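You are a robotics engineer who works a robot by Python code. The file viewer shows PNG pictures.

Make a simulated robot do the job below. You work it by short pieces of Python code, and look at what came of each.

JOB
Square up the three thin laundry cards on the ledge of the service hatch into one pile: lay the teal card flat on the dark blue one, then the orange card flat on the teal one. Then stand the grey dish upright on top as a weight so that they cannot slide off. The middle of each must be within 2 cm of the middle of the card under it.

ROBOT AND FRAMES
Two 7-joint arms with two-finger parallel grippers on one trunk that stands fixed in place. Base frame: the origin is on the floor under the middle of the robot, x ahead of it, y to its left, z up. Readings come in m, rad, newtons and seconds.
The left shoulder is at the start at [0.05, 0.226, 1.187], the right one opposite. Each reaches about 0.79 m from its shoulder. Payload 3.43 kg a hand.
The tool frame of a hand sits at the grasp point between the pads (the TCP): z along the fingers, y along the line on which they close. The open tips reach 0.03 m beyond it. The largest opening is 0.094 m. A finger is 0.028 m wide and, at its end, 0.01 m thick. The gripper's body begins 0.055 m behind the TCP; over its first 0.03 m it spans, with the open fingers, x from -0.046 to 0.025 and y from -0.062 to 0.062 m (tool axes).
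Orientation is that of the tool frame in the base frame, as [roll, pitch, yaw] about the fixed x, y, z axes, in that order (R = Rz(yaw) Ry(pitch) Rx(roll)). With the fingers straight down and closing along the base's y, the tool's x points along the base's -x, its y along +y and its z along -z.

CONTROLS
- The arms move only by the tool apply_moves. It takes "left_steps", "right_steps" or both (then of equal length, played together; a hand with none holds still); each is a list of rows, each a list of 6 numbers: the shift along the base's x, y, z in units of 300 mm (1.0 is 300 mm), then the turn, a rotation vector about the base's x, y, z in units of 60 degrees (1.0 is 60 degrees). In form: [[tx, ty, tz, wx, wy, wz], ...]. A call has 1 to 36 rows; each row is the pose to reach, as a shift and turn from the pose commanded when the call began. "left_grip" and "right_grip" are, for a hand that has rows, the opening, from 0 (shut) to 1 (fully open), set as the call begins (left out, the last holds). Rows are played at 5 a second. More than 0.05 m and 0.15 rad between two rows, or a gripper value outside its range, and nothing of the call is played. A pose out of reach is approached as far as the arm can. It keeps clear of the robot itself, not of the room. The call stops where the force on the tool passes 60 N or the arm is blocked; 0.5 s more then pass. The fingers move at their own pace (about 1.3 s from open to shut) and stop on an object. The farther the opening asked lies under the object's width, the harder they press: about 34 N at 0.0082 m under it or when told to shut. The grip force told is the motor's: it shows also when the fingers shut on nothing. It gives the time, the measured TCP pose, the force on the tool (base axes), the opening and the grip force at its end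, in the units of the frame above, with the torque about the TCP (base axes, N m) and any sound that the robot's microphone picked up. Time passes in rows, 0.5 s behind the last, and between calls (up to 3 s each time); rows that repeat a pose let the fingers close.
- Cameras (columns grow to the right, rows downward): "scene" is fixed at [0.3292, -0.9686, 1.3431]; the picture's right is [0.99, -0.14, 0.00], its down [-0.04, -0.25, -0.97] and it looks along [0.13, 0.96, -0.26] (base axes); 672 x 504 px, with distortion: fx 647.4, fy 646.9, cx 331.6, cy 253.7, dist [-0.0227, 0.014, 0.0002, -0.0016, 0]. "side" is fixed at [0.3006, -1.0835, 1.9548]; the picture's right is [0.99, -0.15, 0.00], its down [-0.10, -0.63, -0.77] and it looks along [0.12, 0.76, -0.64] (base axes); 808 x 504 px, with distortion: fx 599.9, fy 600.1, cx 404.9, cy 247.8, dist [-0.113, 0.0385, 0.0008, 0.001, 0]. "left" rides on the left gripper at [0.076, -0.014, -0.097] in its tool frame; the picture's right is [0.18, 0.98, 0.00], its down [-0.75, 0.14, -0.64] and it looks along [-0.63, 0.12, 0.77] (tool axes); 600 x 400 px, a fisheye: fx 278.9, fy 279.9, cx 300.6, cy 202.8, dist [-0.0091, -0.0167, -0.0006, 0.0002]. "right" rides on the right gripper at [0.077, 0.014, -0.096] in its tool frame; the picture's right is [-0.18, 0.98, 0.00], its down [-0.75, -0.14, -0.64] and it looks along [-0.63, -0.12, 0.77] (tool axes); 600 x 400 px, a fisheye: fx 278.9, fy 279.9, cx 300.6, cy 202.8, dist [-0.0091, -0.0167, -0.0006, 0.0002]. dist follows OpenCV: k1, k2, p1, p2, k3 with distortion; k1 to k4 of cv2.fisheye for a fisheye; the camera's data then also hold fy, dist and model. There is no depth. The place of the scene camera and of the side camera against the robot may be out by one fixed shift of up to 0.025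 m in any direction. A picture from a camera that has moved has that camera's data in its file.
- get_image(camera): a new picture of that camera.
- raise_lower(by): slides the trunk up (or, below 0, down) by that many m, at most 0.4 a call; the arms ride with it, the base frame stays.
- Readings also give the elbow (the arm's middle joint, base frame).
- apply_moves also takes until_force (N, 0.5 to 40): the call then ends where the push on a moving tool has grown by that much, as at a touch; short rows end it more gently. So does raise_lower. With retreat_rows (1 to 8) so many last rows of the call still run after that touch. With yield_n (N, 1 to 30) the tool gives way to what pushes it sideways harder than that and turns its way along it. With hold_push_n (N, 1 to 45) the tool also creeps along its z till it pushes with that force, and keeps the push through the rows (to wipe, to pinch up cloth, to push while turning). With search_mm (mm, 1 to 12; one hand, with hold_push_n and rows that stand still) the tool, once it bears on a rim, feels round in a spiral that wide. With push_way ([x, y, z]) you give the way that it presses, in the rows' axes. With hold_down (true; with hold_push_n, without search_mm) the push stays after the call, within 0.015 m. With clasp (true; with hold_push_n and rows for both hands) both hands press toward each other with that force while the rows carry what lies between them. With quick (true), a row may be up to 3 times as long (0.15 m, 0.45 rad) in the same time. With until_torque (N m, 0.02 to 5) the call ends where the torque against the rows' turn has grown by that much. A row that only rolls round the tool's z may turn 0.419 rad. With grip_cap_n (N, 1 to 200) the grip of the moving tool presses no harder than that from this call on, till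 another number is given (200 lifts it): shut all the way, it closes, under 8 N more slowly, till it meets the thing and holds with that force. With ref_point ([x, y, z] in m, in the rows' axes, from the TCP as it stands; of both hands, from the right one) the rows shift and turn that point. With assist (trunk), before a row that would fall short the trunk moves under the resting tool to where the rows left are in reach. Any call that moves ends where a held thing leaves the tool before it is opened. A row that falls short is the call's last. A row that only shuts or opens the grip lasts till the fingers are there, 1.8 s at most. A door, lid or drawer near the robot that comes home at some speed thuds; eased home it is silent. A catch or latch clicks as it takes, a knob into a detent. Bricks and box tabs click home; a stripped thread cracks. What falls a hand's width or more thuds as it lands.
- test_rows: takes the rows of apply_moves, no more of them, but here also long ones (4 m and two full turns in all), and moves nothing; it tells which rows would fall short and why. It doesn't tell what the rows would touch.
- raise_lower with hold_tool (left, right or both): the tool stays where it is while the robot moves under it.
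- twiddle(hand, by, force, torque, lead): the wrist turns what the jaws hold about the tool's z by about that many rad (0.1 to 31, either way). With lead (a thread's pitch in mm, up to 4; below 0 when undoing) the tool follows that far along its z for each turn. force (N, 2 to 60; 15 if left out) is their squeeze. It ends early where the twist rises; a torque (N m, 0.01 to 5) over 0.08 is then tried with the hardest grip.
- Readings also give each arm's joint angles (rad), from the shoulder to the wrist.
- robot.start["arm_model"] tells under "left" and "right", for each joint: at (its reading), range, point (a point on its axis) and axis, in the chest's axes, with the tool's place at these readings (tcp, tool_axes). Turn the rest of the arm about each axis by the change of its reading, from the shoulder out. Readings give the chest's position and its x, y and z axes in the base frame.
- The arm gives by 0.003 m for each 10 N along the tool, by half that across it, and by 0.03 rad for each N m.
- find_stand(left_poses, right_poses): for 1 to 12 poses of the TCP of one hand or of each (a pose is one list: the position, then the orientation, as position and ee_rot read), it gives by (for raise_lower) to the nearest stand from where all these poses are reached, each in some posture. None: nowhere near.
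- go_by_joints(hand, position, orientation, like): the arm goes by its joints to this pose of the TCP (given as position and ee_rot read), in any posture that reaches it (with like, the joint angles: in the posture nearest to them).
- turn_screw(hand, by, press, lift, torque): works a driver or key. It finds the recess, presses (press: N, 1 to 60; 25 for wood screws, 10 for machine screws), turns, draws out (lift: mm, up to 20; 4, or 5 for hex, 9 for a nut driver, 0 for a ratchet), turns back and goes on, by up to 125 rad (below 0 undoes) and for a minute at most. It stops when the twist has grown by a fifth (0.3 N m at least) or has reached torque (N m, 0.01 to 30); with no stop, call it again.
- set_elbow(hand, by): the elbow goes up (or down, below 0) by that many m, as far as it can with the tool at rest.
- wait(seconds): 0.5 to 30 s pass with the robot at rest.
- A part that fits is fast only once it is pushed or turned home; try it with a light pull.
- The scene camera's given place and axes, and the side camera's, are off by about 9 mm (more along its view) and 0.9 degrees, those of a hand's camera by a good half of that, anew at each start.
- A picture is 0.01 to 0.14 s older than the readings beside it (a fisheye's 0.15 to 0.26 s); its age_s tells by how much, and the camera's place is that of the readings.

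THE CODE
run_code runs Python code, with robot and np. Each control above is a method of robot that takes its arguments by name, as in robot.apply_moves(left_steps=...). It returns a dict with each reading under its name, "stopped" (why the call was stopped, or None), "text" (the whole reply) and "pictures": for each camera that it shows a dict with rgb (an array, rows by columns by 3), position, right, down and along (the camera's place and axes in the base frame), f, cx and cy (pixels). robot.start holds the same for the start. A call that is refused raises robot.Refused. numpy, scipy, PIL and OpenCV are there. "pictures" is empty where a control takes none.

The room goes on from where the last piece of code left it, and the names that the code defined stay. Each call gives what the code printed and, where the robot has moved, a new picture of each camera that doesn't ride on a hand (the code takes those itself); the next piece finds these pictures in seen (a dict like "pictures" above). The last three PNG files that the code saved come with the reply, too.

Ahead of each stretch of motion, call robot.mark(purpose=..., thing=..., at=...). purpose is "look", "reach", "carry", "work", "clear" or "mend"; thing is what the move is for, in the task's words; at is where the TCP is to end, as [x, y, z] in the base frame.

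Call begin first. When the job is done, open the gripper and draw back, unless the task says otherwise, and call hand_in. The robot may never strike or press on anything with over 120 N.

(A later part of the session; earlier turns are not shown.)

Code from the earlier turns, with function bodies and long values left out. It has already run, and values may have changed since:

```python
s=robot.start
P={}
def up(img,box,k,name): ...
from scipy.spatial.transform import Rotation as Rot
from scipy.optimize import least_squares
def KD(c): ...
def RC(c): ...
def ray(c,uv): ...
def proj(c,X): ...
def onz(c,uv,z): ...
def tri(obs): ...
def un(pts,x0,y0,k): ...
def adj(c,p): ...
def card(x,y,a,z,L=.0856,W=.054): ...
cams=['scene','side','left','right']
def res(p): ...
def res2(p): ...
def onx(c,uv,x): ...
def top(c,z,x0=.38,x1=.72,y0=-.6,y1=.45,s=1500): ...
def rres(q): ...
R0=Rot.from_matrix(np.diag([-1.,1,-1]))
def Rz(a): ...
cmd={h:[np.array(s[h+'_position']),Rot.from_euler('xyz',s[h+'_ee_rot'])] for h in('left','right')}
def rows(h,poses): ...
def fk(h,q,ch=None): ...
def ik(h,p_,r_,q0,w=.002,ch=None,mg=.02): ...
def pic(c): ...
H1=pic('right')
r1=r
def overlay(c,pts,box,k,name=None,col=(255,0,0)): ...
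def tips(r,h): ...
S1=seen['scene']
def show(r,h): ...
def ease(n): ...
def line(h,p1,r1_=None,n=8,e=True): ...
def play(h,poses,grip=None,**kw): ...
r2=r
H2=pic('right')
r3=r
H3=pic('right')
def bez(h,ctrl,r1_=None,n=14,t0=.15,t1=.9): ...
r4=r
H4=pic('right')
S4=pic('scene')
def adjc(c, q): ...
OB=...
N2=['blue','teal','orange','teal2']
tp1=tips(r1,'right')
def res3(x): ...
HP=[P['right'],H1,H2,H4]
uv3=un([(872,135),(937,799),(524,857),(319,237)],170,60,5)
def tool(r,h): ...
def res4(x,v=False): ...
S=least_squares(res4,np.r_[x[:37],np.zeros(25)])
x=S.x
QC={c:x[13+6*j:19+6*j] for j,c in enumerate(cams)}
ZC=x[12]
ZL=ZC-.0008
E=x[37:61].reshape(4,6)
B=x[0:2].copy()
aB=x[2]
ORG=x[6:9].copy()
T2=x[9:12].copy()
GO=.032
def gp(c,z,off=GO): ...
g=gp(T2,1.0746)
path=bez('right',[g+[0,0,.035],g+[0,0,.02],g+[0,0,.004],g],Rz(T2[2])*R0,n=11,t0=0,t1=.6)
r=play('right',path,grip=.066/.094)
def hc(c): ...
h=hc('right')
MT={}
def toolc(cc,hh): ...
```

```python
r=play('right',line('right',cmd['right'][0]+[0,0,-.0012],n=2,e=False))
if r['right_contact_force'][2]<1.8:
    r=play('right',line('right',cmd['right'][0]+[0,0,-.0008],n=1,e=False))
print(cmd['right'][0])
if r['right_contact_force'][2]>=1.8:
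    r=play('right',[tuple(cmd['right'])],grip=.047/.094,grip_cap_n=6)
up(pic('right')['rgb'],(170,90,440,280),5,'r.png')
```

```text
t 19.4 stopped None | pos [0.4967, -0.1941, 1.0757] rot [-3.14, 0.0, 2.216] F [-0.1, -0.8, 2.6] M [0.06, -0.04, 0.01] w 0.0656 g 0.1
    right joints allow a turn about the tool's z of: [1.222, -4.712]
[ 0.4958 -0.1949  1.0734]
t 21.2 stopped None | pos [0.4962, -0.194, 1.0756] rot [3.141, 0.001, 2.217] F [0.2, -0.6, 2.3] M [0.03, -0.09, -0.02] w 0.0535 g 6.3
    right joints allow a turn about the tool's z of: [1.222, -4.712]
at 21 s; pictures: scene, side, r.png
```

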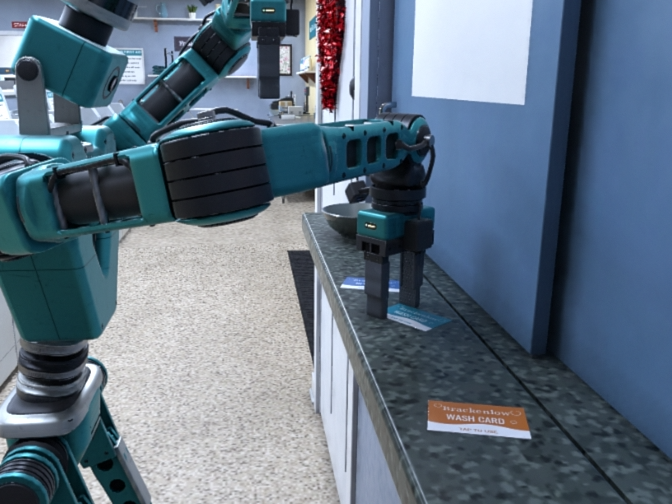

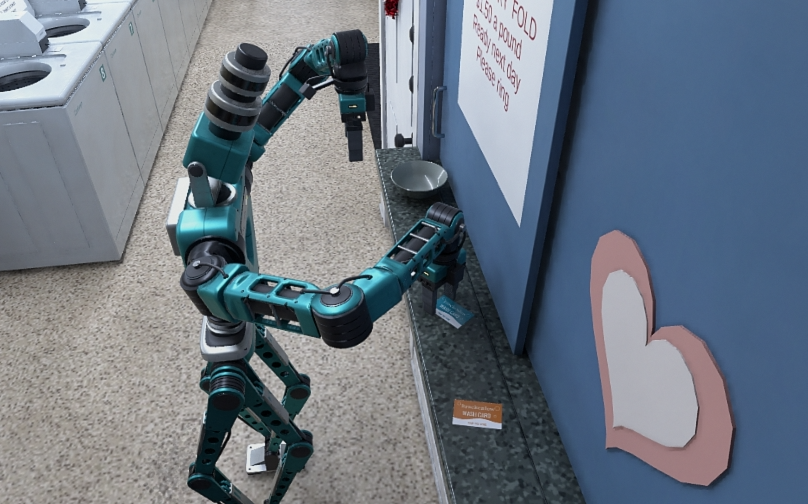

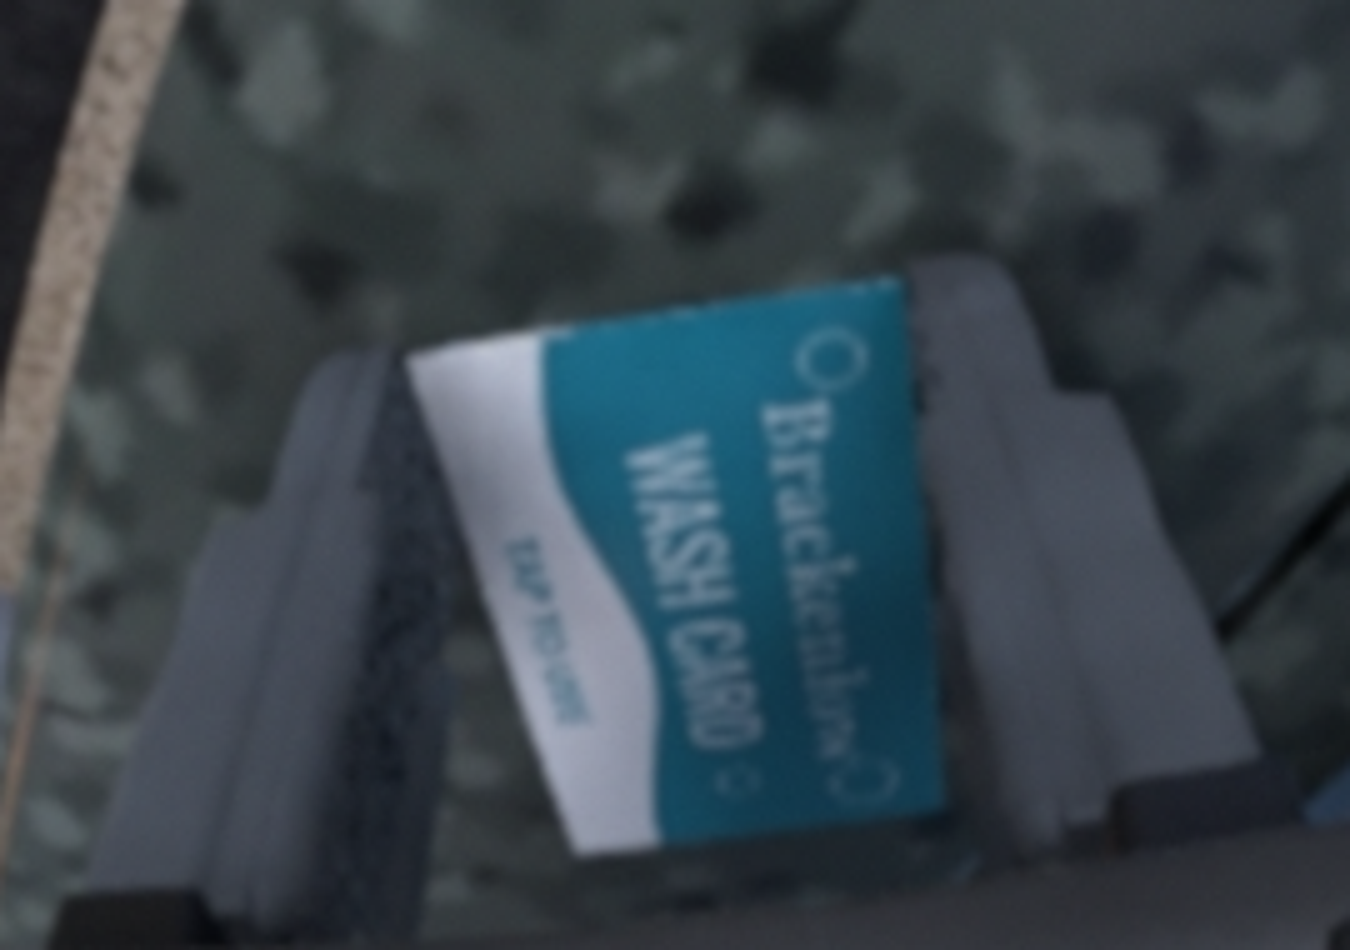

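```python
g=np.array([.4145,-.195,1.0742])
robot.mark(purpose='work',thing='teal card',at=list(g))
r=play('right',bez('right',[g],R0,n=14,t0=0,t1=.85))
H6=pic('right');r6=r
overlay(adjc(H6,QC['right']),[[.4315,y_,ZL-.002] for y_ in np.arange(-.27,-.12,.01)],(170,90,440,280),5,'r.png')
up(pic('scene')['rgb'],(290,250,430,345),9,'s.png')
up(pic('left')['rgb'],(90,70,260,190),7,'l.png')
```

```text
t 24.3 stopped None | pos [0.4144, -0.1936, 1.0759] rot [-3.141, 0.0, 3.138] F [-0.3, 0.7, -0.4] M [0.01, -0.01, -0.02] w 0.0535 g 6.7
    right joints allow a turn about the tool's z of: [1.92, -4.014]
at 24 s; pictures: scene, side, r.png, s.png, l.png
```

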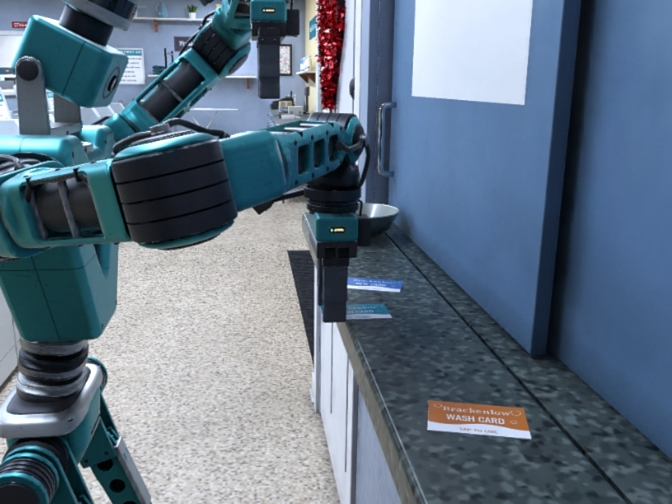

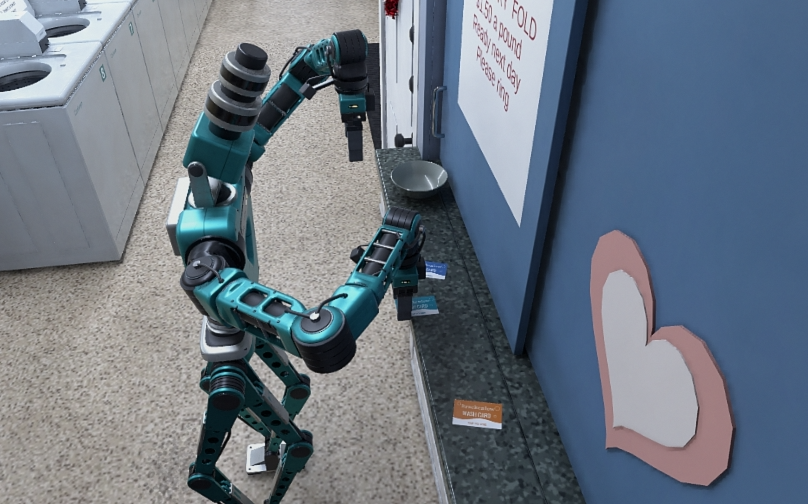

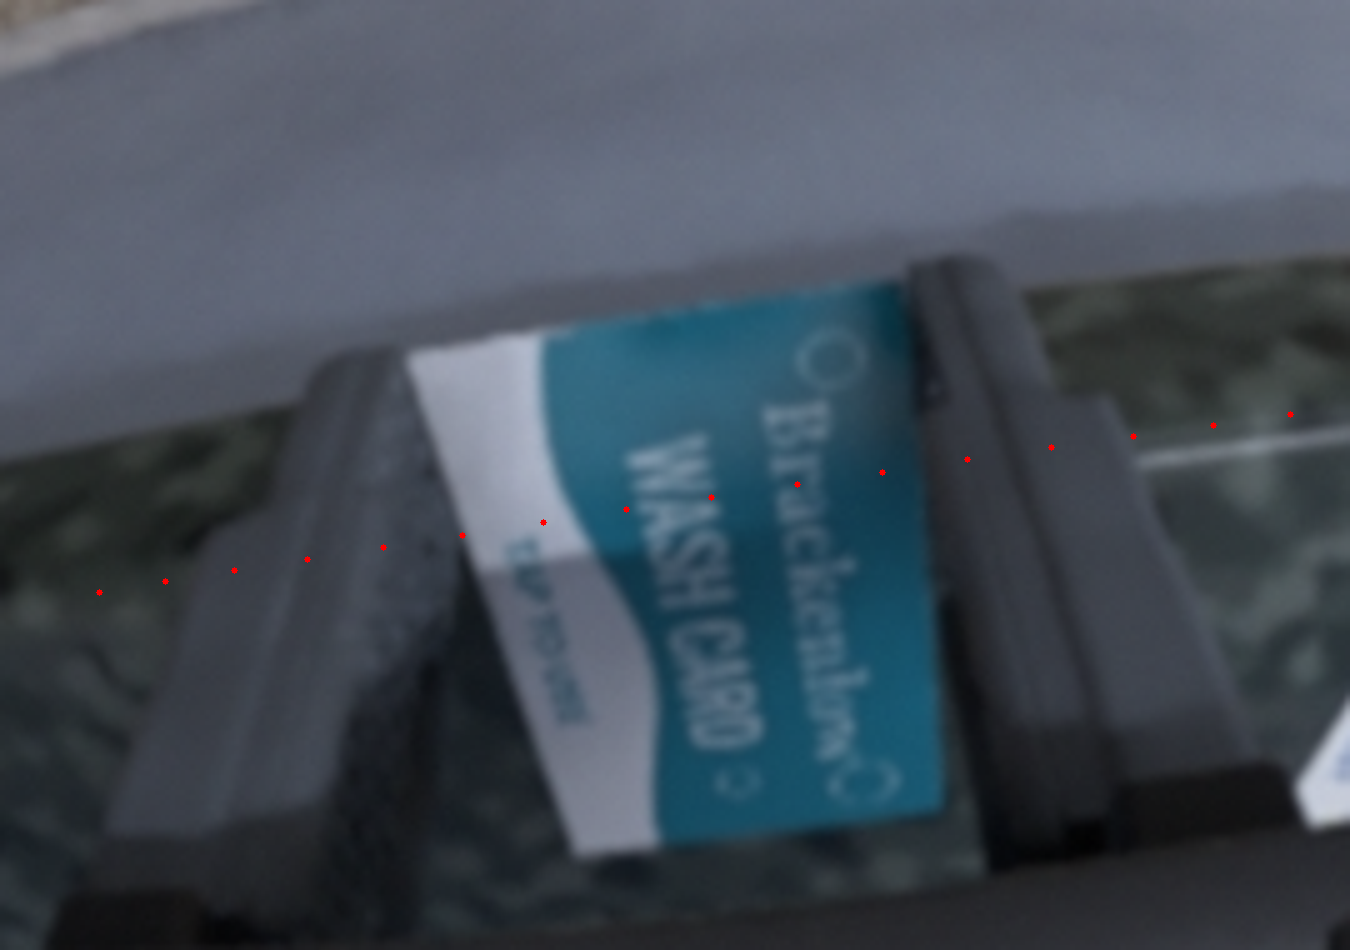

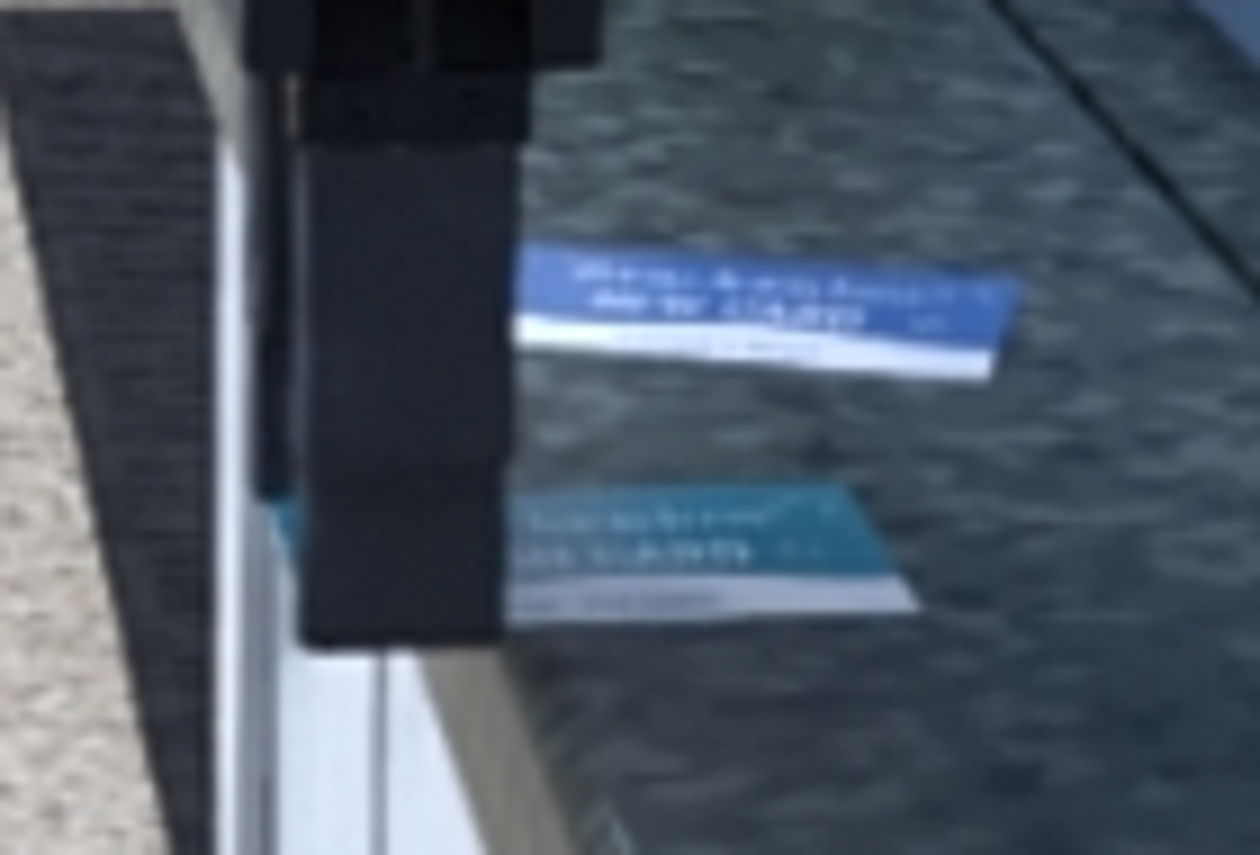

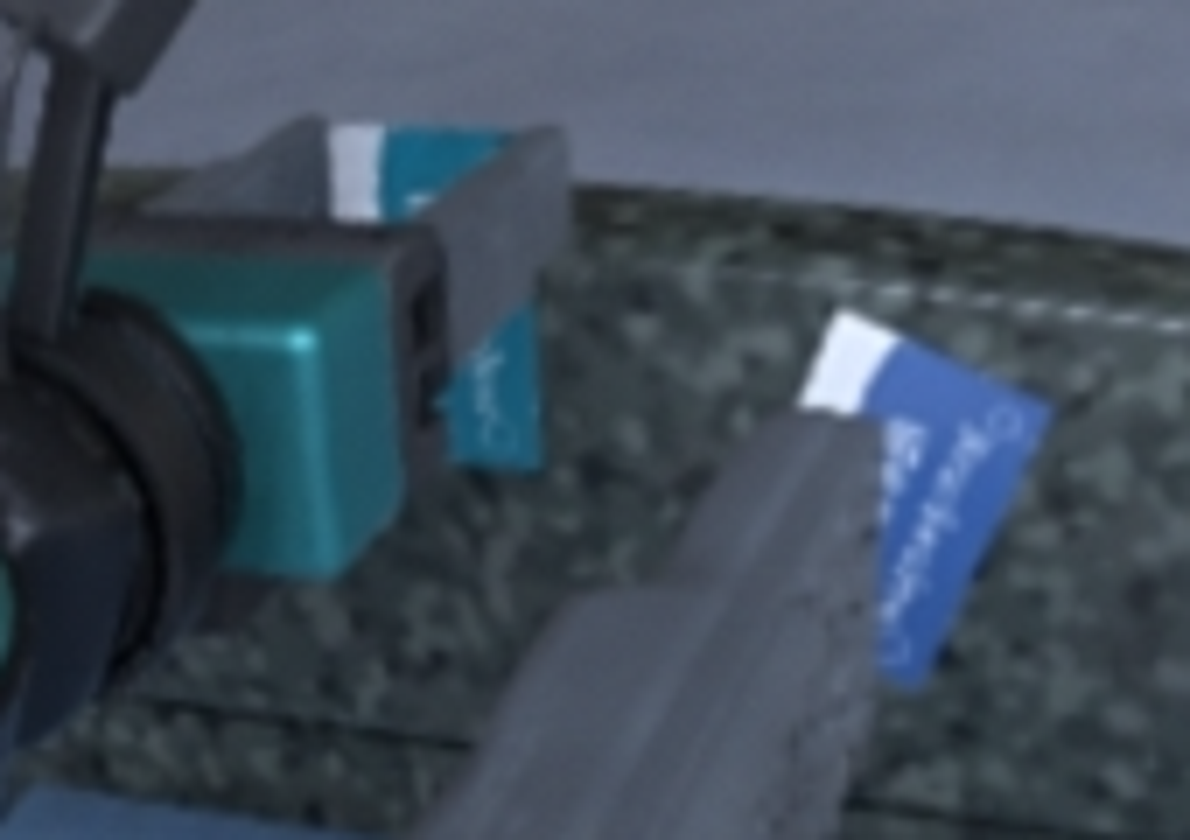

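```python
g=cmd['right'][0]+[0,0,-.0033]
robot.mark(purpose='reach',thing='teal card',at=list(g))
r=play('right',[tuple(cmd['right'])],grip=.059/.094)
r=play('right',line('right',g,n=2))
r=play('right',[tuple(cmd['right'])],grip=.047/.094,grip_cap_n=6)
H7=pic('right');r7=r
up(H7['rgb'],(170,90,440,280),5,'r.png')
up(pic('scene')['rgb'],(290,250,430,345),9,'s.png')
```

```text
t 25.1 stopped None | pos [0.4147, -0.1947, 1.0745] rot [3.14, 0.0, 3.138] F [-0.1, 1.2, 0.0] M [-0.02, 0.01, 0.03] w 0.0595 g 0.0
    right joints allow a turn about the tool's z of: [1.92, -4.014]
t 25.8 stopped None | pos [0.4166, -0.1939, 1.0719] rot [-3.141, 0.0, 3.138] F [-0.9, -0.6, -1.2] M [0.02, -0.03, 0.0] w 0.0595 g 0.0
    right joints allow a turn about the tool's z of: [1.92, -4.014]
t 26.5 stopped None | pos [0.4165, -0.194, 1.0718] rot [-3.141, 0.0, 3.138] F [-0.6, -0.8, -0.2] M [0.01, -0.01, 0.0] w 0.0537 g 4.0
    right joints allow a turn about the tool's z of: [1.92, -4.014]
at 27 s; pictures: scene, side, r.png, s.png
```

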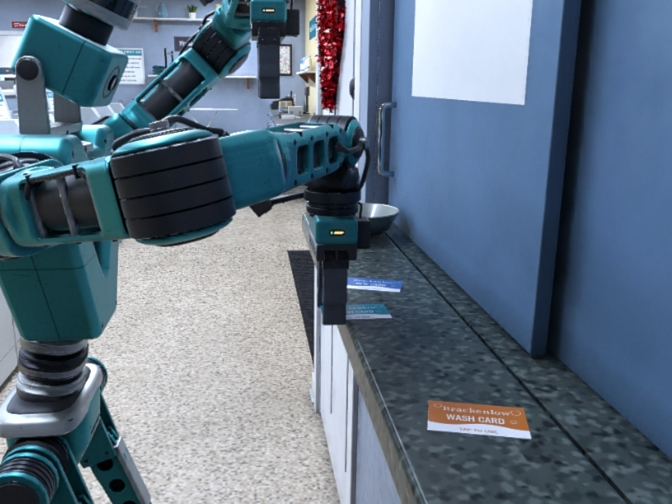

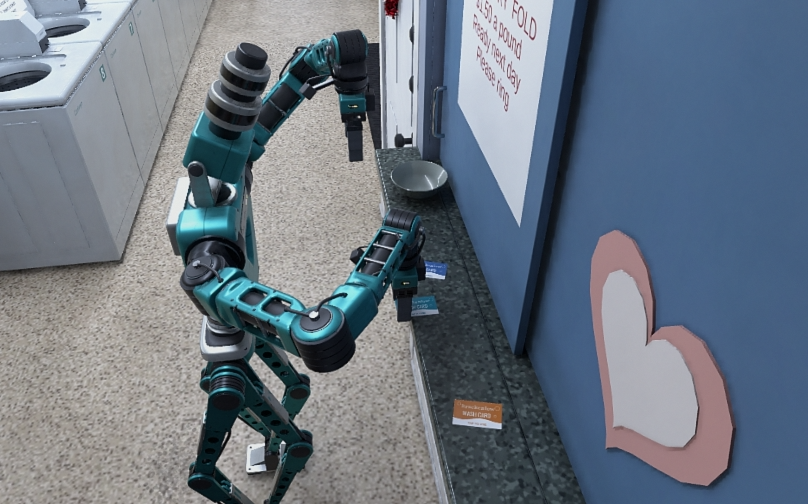

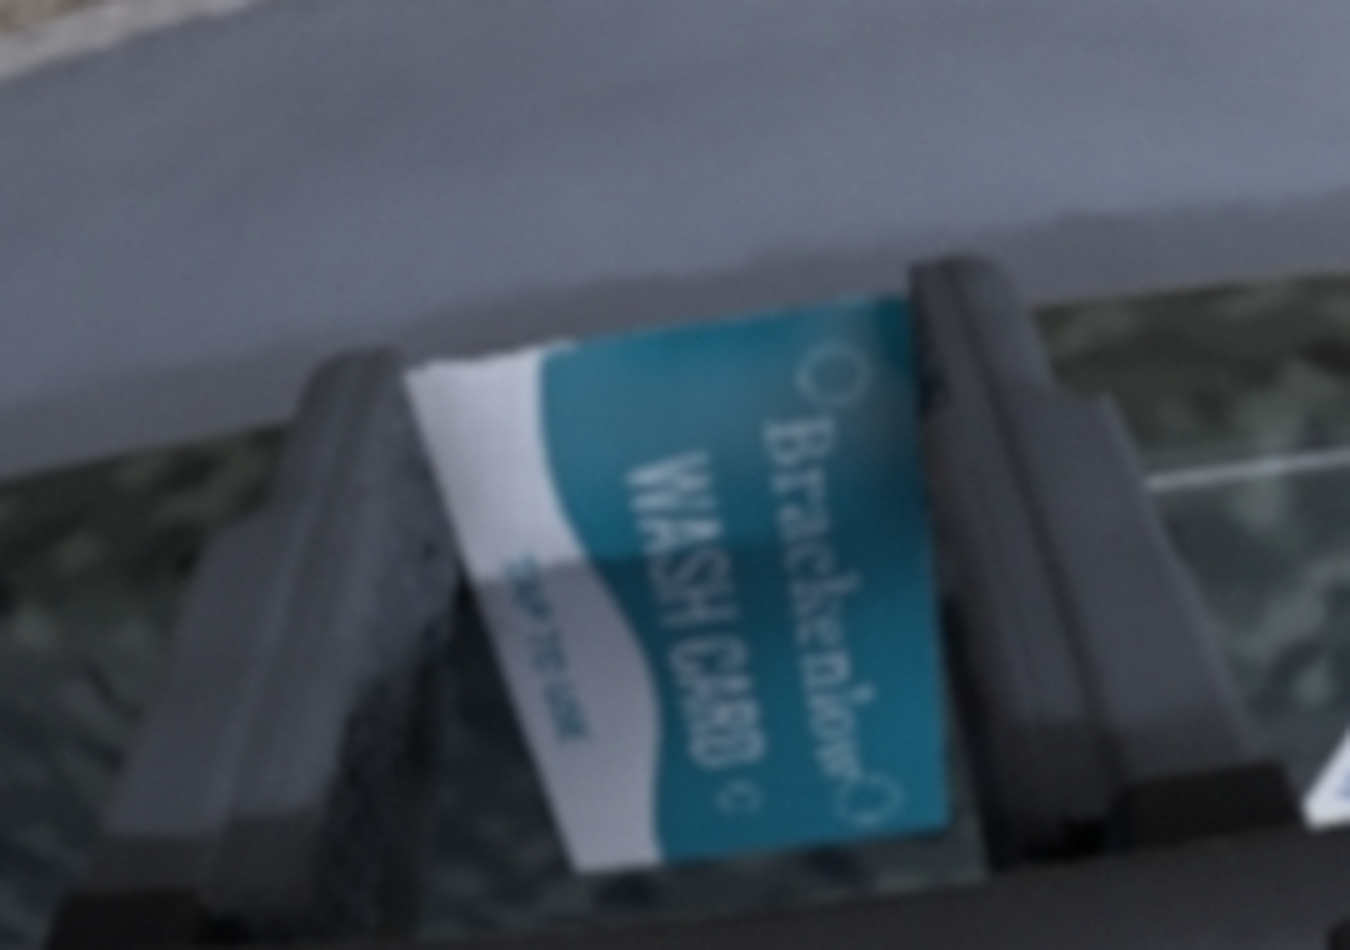

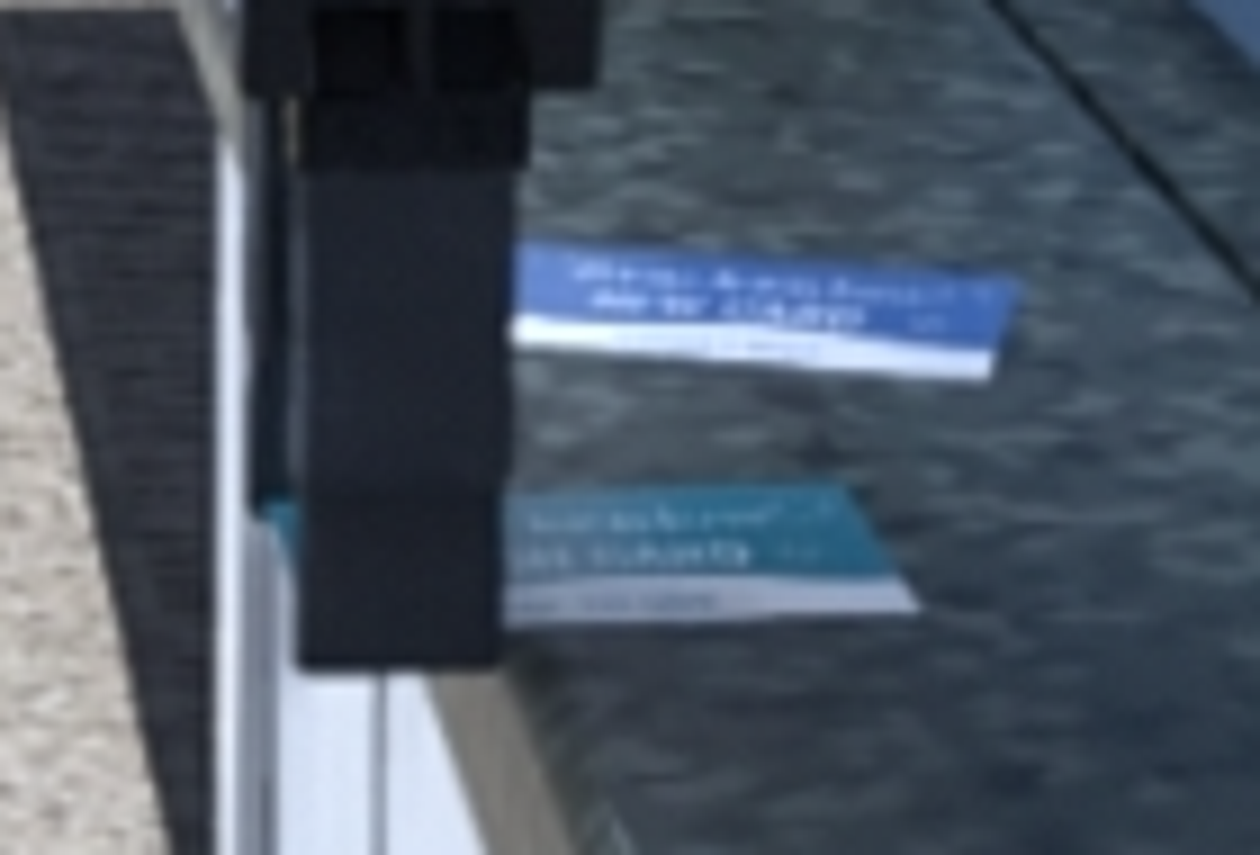

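```python
def fitcard(obs,z,x0):
    def f(q):
        return np.concatenate([np.ravel([proj(c,card(*q,z))[k]-uv[k] for k in range(4) if uv[k]]) for c,uv in obs])
    S=least_squares(f,x0);return S.x,np.abs(S.fun).max()
cT,e=fitcard([(adjc(H7,QC['right']),un([(908,291),(948,824),(576,874),(404,370)],170,90,5))],ZC,[.447,-.195,0]);print(cT,e,toolc(H7,'right')[0])
print(fitcard([(hc('scene'),un([None,(842,482),(921,611),None],290,250,9))],ZC,[.447,-.195,0]))
OFF=.033
g=gp([B[0],B[1],aB],1.083,OFF)
robot.mark(purpose='carry',thing='teal card',at=[g[0],g[1],1.076])
p0=cmd['right'][0]
path=bez('right',[p0+[0,0,.022],p0+[.01,0,.026],p0+[.05,.02,.024],g+[0,0,.012],g],Rz(aB)*R0,n=16,t0=.2,t1=.92)
r=play('right',path)
H8=pic('right');r8=r;S8=pic('scene');L8=pic('left')
up(H8['rgb'],(170,90,440,280),5,'r.png')
up(S8['rgb'],(320,250,430,315),11,'s.png')
up(pic('side')['rgb'],(390,235,470,300),12,'s2.png')
```

```text
[ 0.4464 -0.1935 -0.0039] 1.3453327777331765 [ 0.4143 -0.1936  1.0706]
(array([ 0.4465, -0.1956,  0.0012]), np.float64(0.055636648074994355))
t 30.0 stopped None | pos [0.4611, -0.0708, 1.0849] rot [-3.141, 0.0, 2.805] F [0.5, -0.2, 0.4] M [-0.02, 0.01, 0.01] w 0.0537 g 4.2
    right joints allow a turn about the tool's z of: [1.571, -4.538]
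at 30 s; pictures: scene, side, r.png, s.png, s2.png
```

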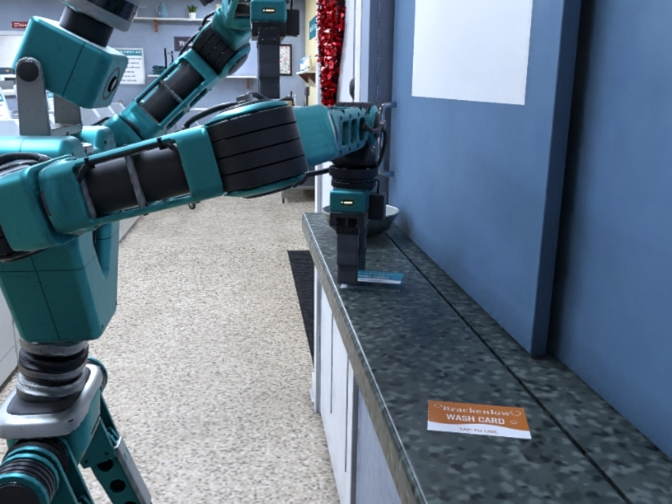

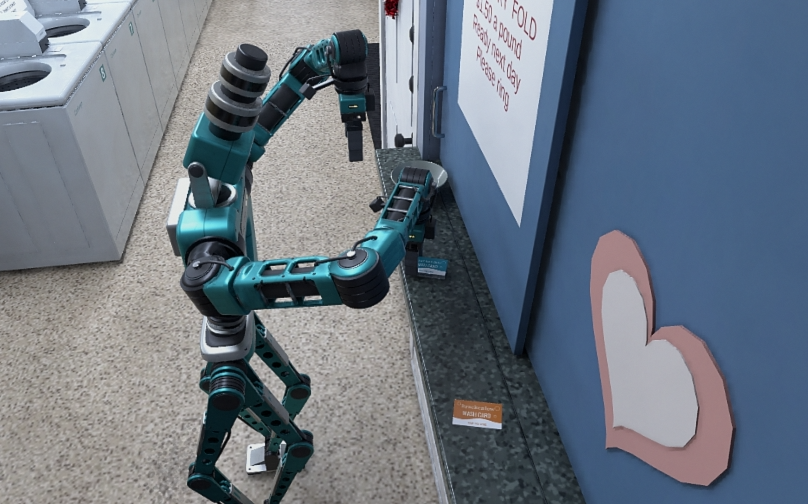

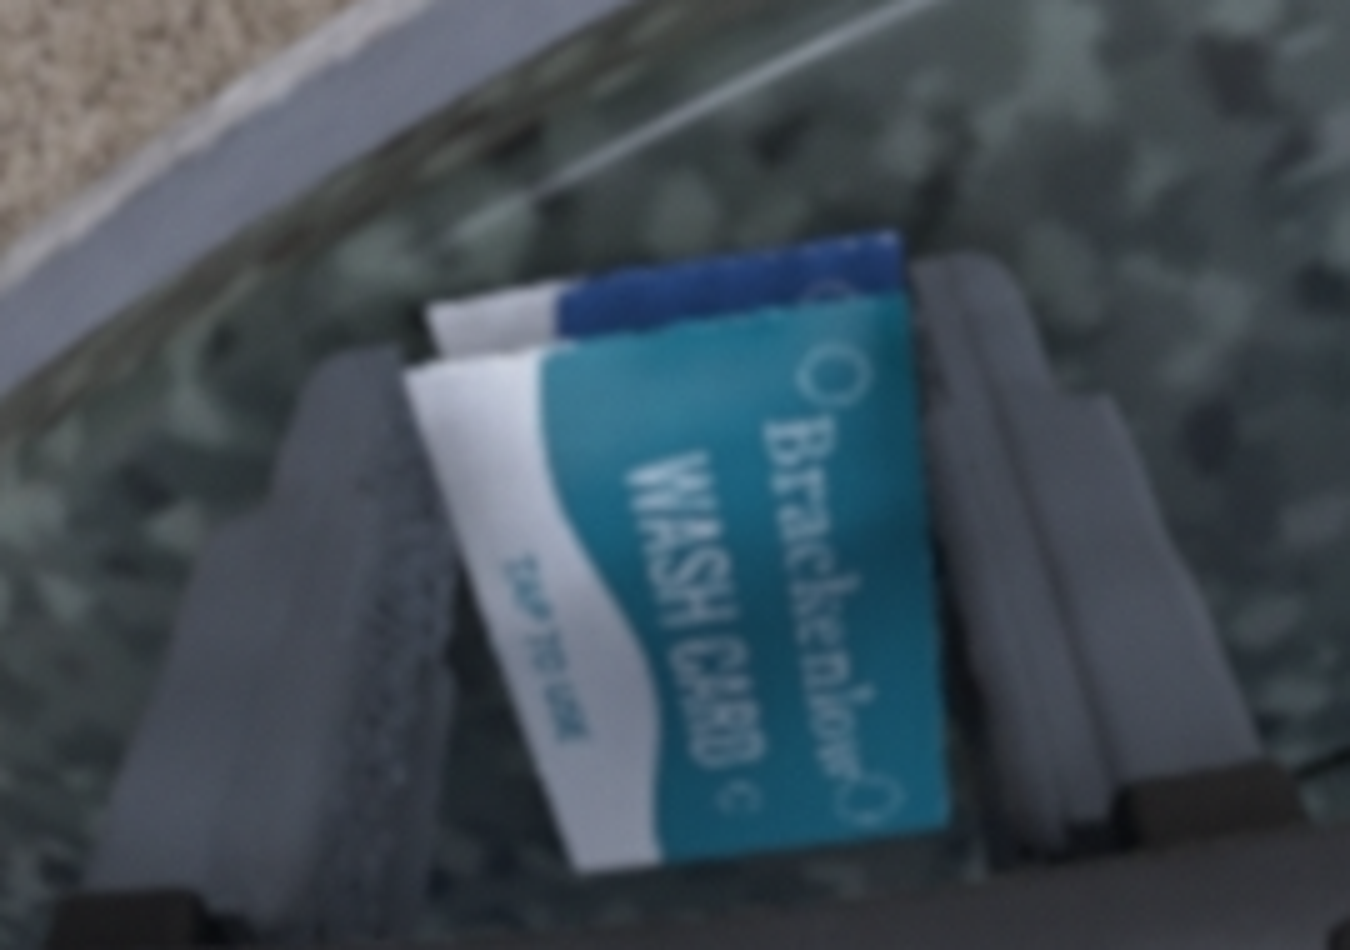

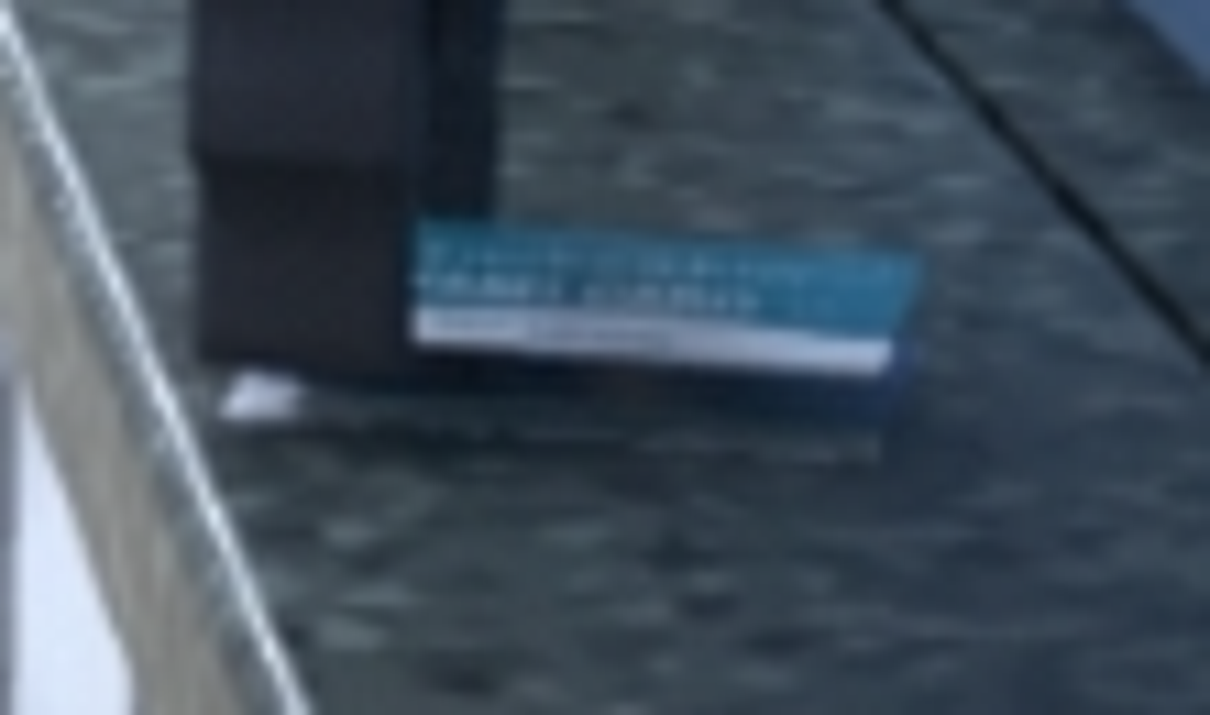

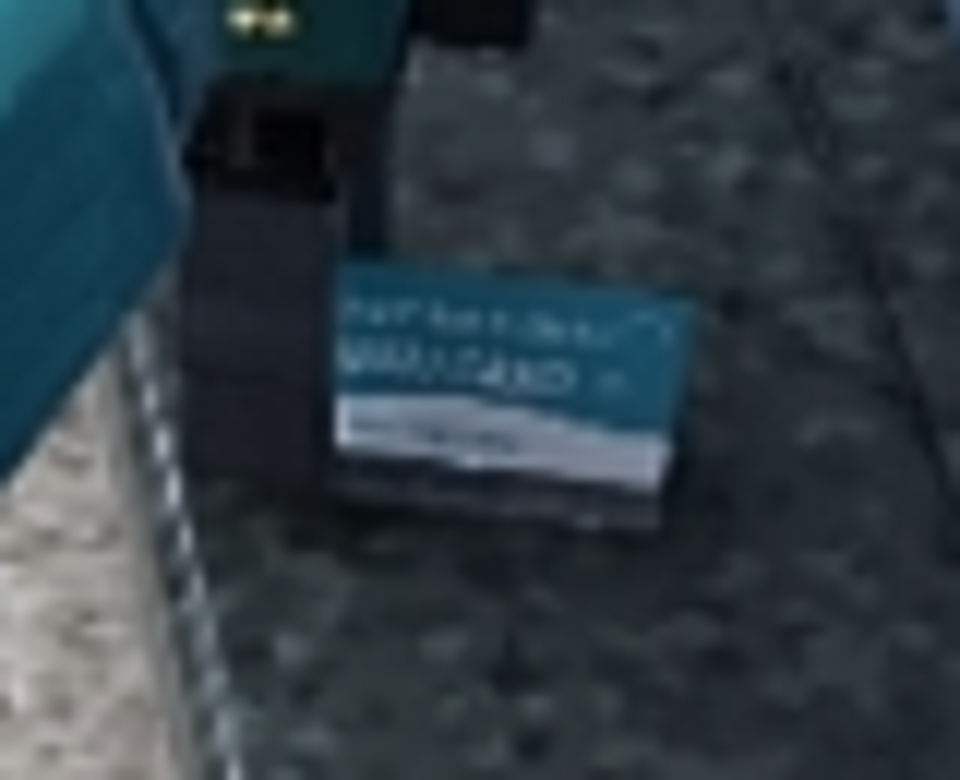

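```python
h=adjc(H8,QC['right'])
b_,_=fitcard([(h,un([(900,229),None,None,(425,306)],170,90,5))],ZC,[.49,-.08,-.3])
t_,_=fitcard([(h,un([(908,291),None,None,(404,370)],170,90,5))],ZC+.0121,[.49,-.08,-.3])
print(b_,t_,b_-t_)
d=np.clip(b_-t_,-.002,.002)
g=cmd['right'][0]+[d[0],d[1],0];g[2]=1.0757
r=play('right',line('right',g,n=4))
robot.mark(purpose='clear',thing='teal card',at=list(g+[0,0,.03]))
r=play('right',[tuple(cmd['right'])],grip=.066/.094)
gPile=g.copy()
up(pic('right')['rgb'],(170,90,440,280),5,'r.png')
up(pic('scene')['rgb'],(320,250,430,315),11,'s.png')
```

```text
[ 0.4905 -0.0797 -0.3361] [ 0.491  -0.0809 -0.3381] [-0.0005  0.0012  0.002 ]
t 31.1 stopped None | pos [0.459, -0.0698, 1.0768] rot [3.14, 0.0, 2.805] F [0.2, -0.1, 0.3] M [0.02, 0.02, -0.02] w 0.0537 g 3.7
    right joints allow a turn about the tool's z of: [1.571, -4.538]
t 32.1 stopped None | pos [0.4589, -0.0699, 1.0767] rot [3.14, 0.0, 2.805] F [0.2, 0.4, 0.8] M [-0.02, 0.02, -0.02] w 0.0656 g 0.0
    right joints allow a turn about the tool's z of: [1.571, -4.538]
at 32 s; pictures: scene, side, r.png, s.png
```

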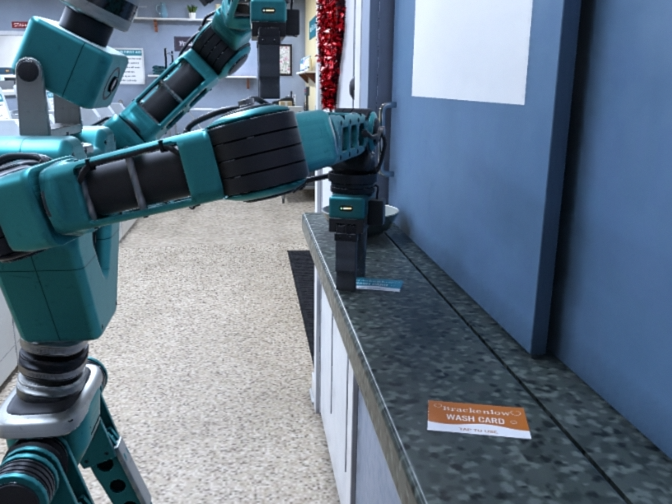

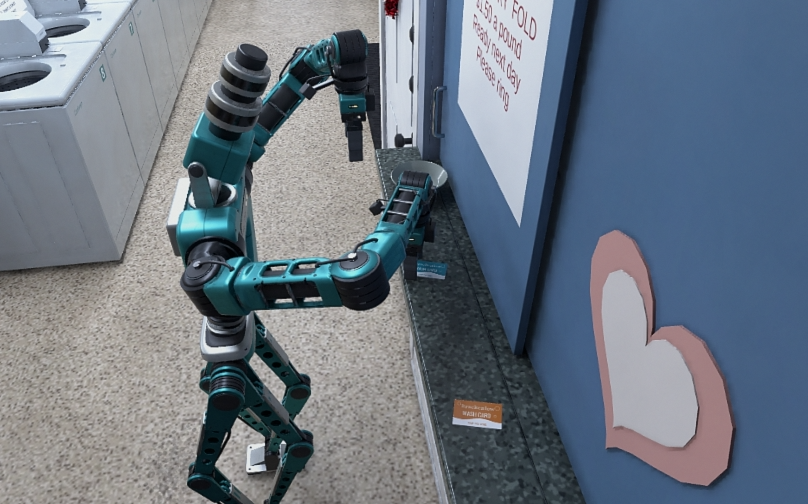

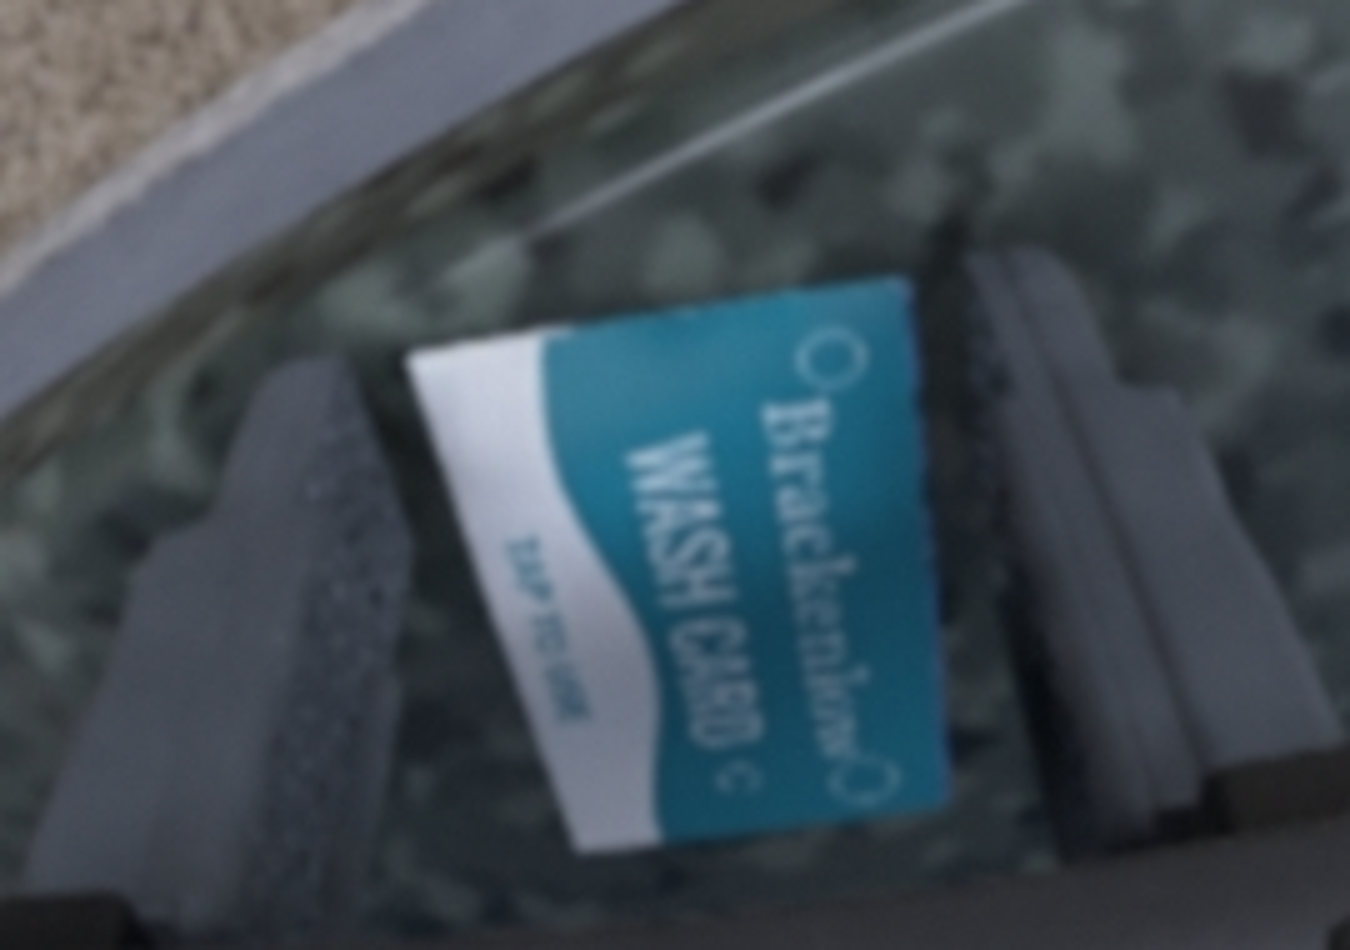

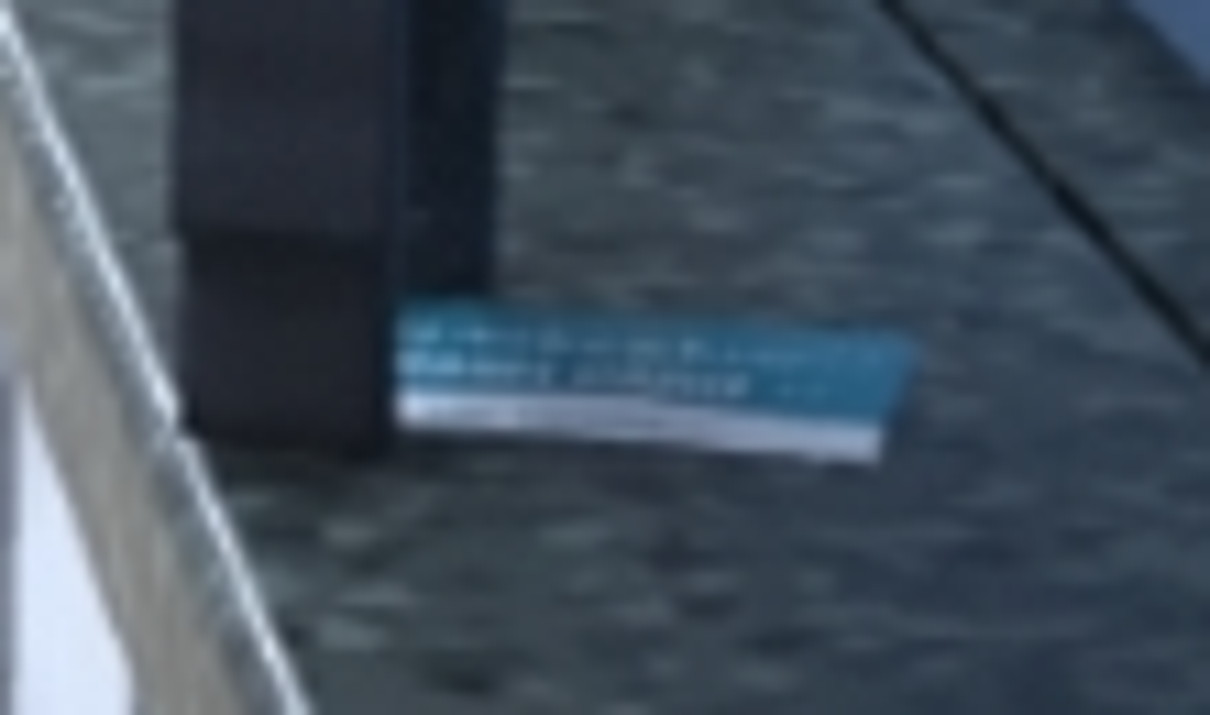

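```python
g=gp(ORG,1.0775)
robot.mark(purpose='reach',thing='orange card',at=[g[0],g[1],1.074])
p0=cmd['right'][0]
path=bez('right',[p0+[0,0,.04],p0+[0,0,.06],g+[0,0,.06],g+[0,0,.03],g],Rz(ORG[2])*R0,n=26,t0=.1,t1=.9)
print(np.linalg.norm(np.diff([q[0] for q in path],axis=0),axis=1).max(),[q[0]-p0 for q in path[:4]])
print(robot.test_rows(right_steps=rows('right',path))['text'])
r=play('right',path)
H9=pic('right');r9=r
overlay(adjc(H9,QC['right']),card(*ORG,ZC),(170,90,440,280),5,'r.png');
```

```text
0.042576892391980176 [array([ 0.    , -0.    ,  0.0009]), array([ 0.    , -0.    ,  0.0033]), array([ 0.    , -0.0002,  0.0071]), array([ 0.    , -0.0009,  0.0119])]
every row is in reach
t 37.4 stopped None | pos [0.48, -0.4665, 1.079] rot [-3.136, 0.0, 2.851] F [-0.7, -0.4, -0.1] M [-0.03, 0.02, -0.01] w 0.0656 g 0.0
    right joints allow a turn about the tool's z of: [2.443, -3.316]
at 37 s; pictures: scene, side, r.png
```

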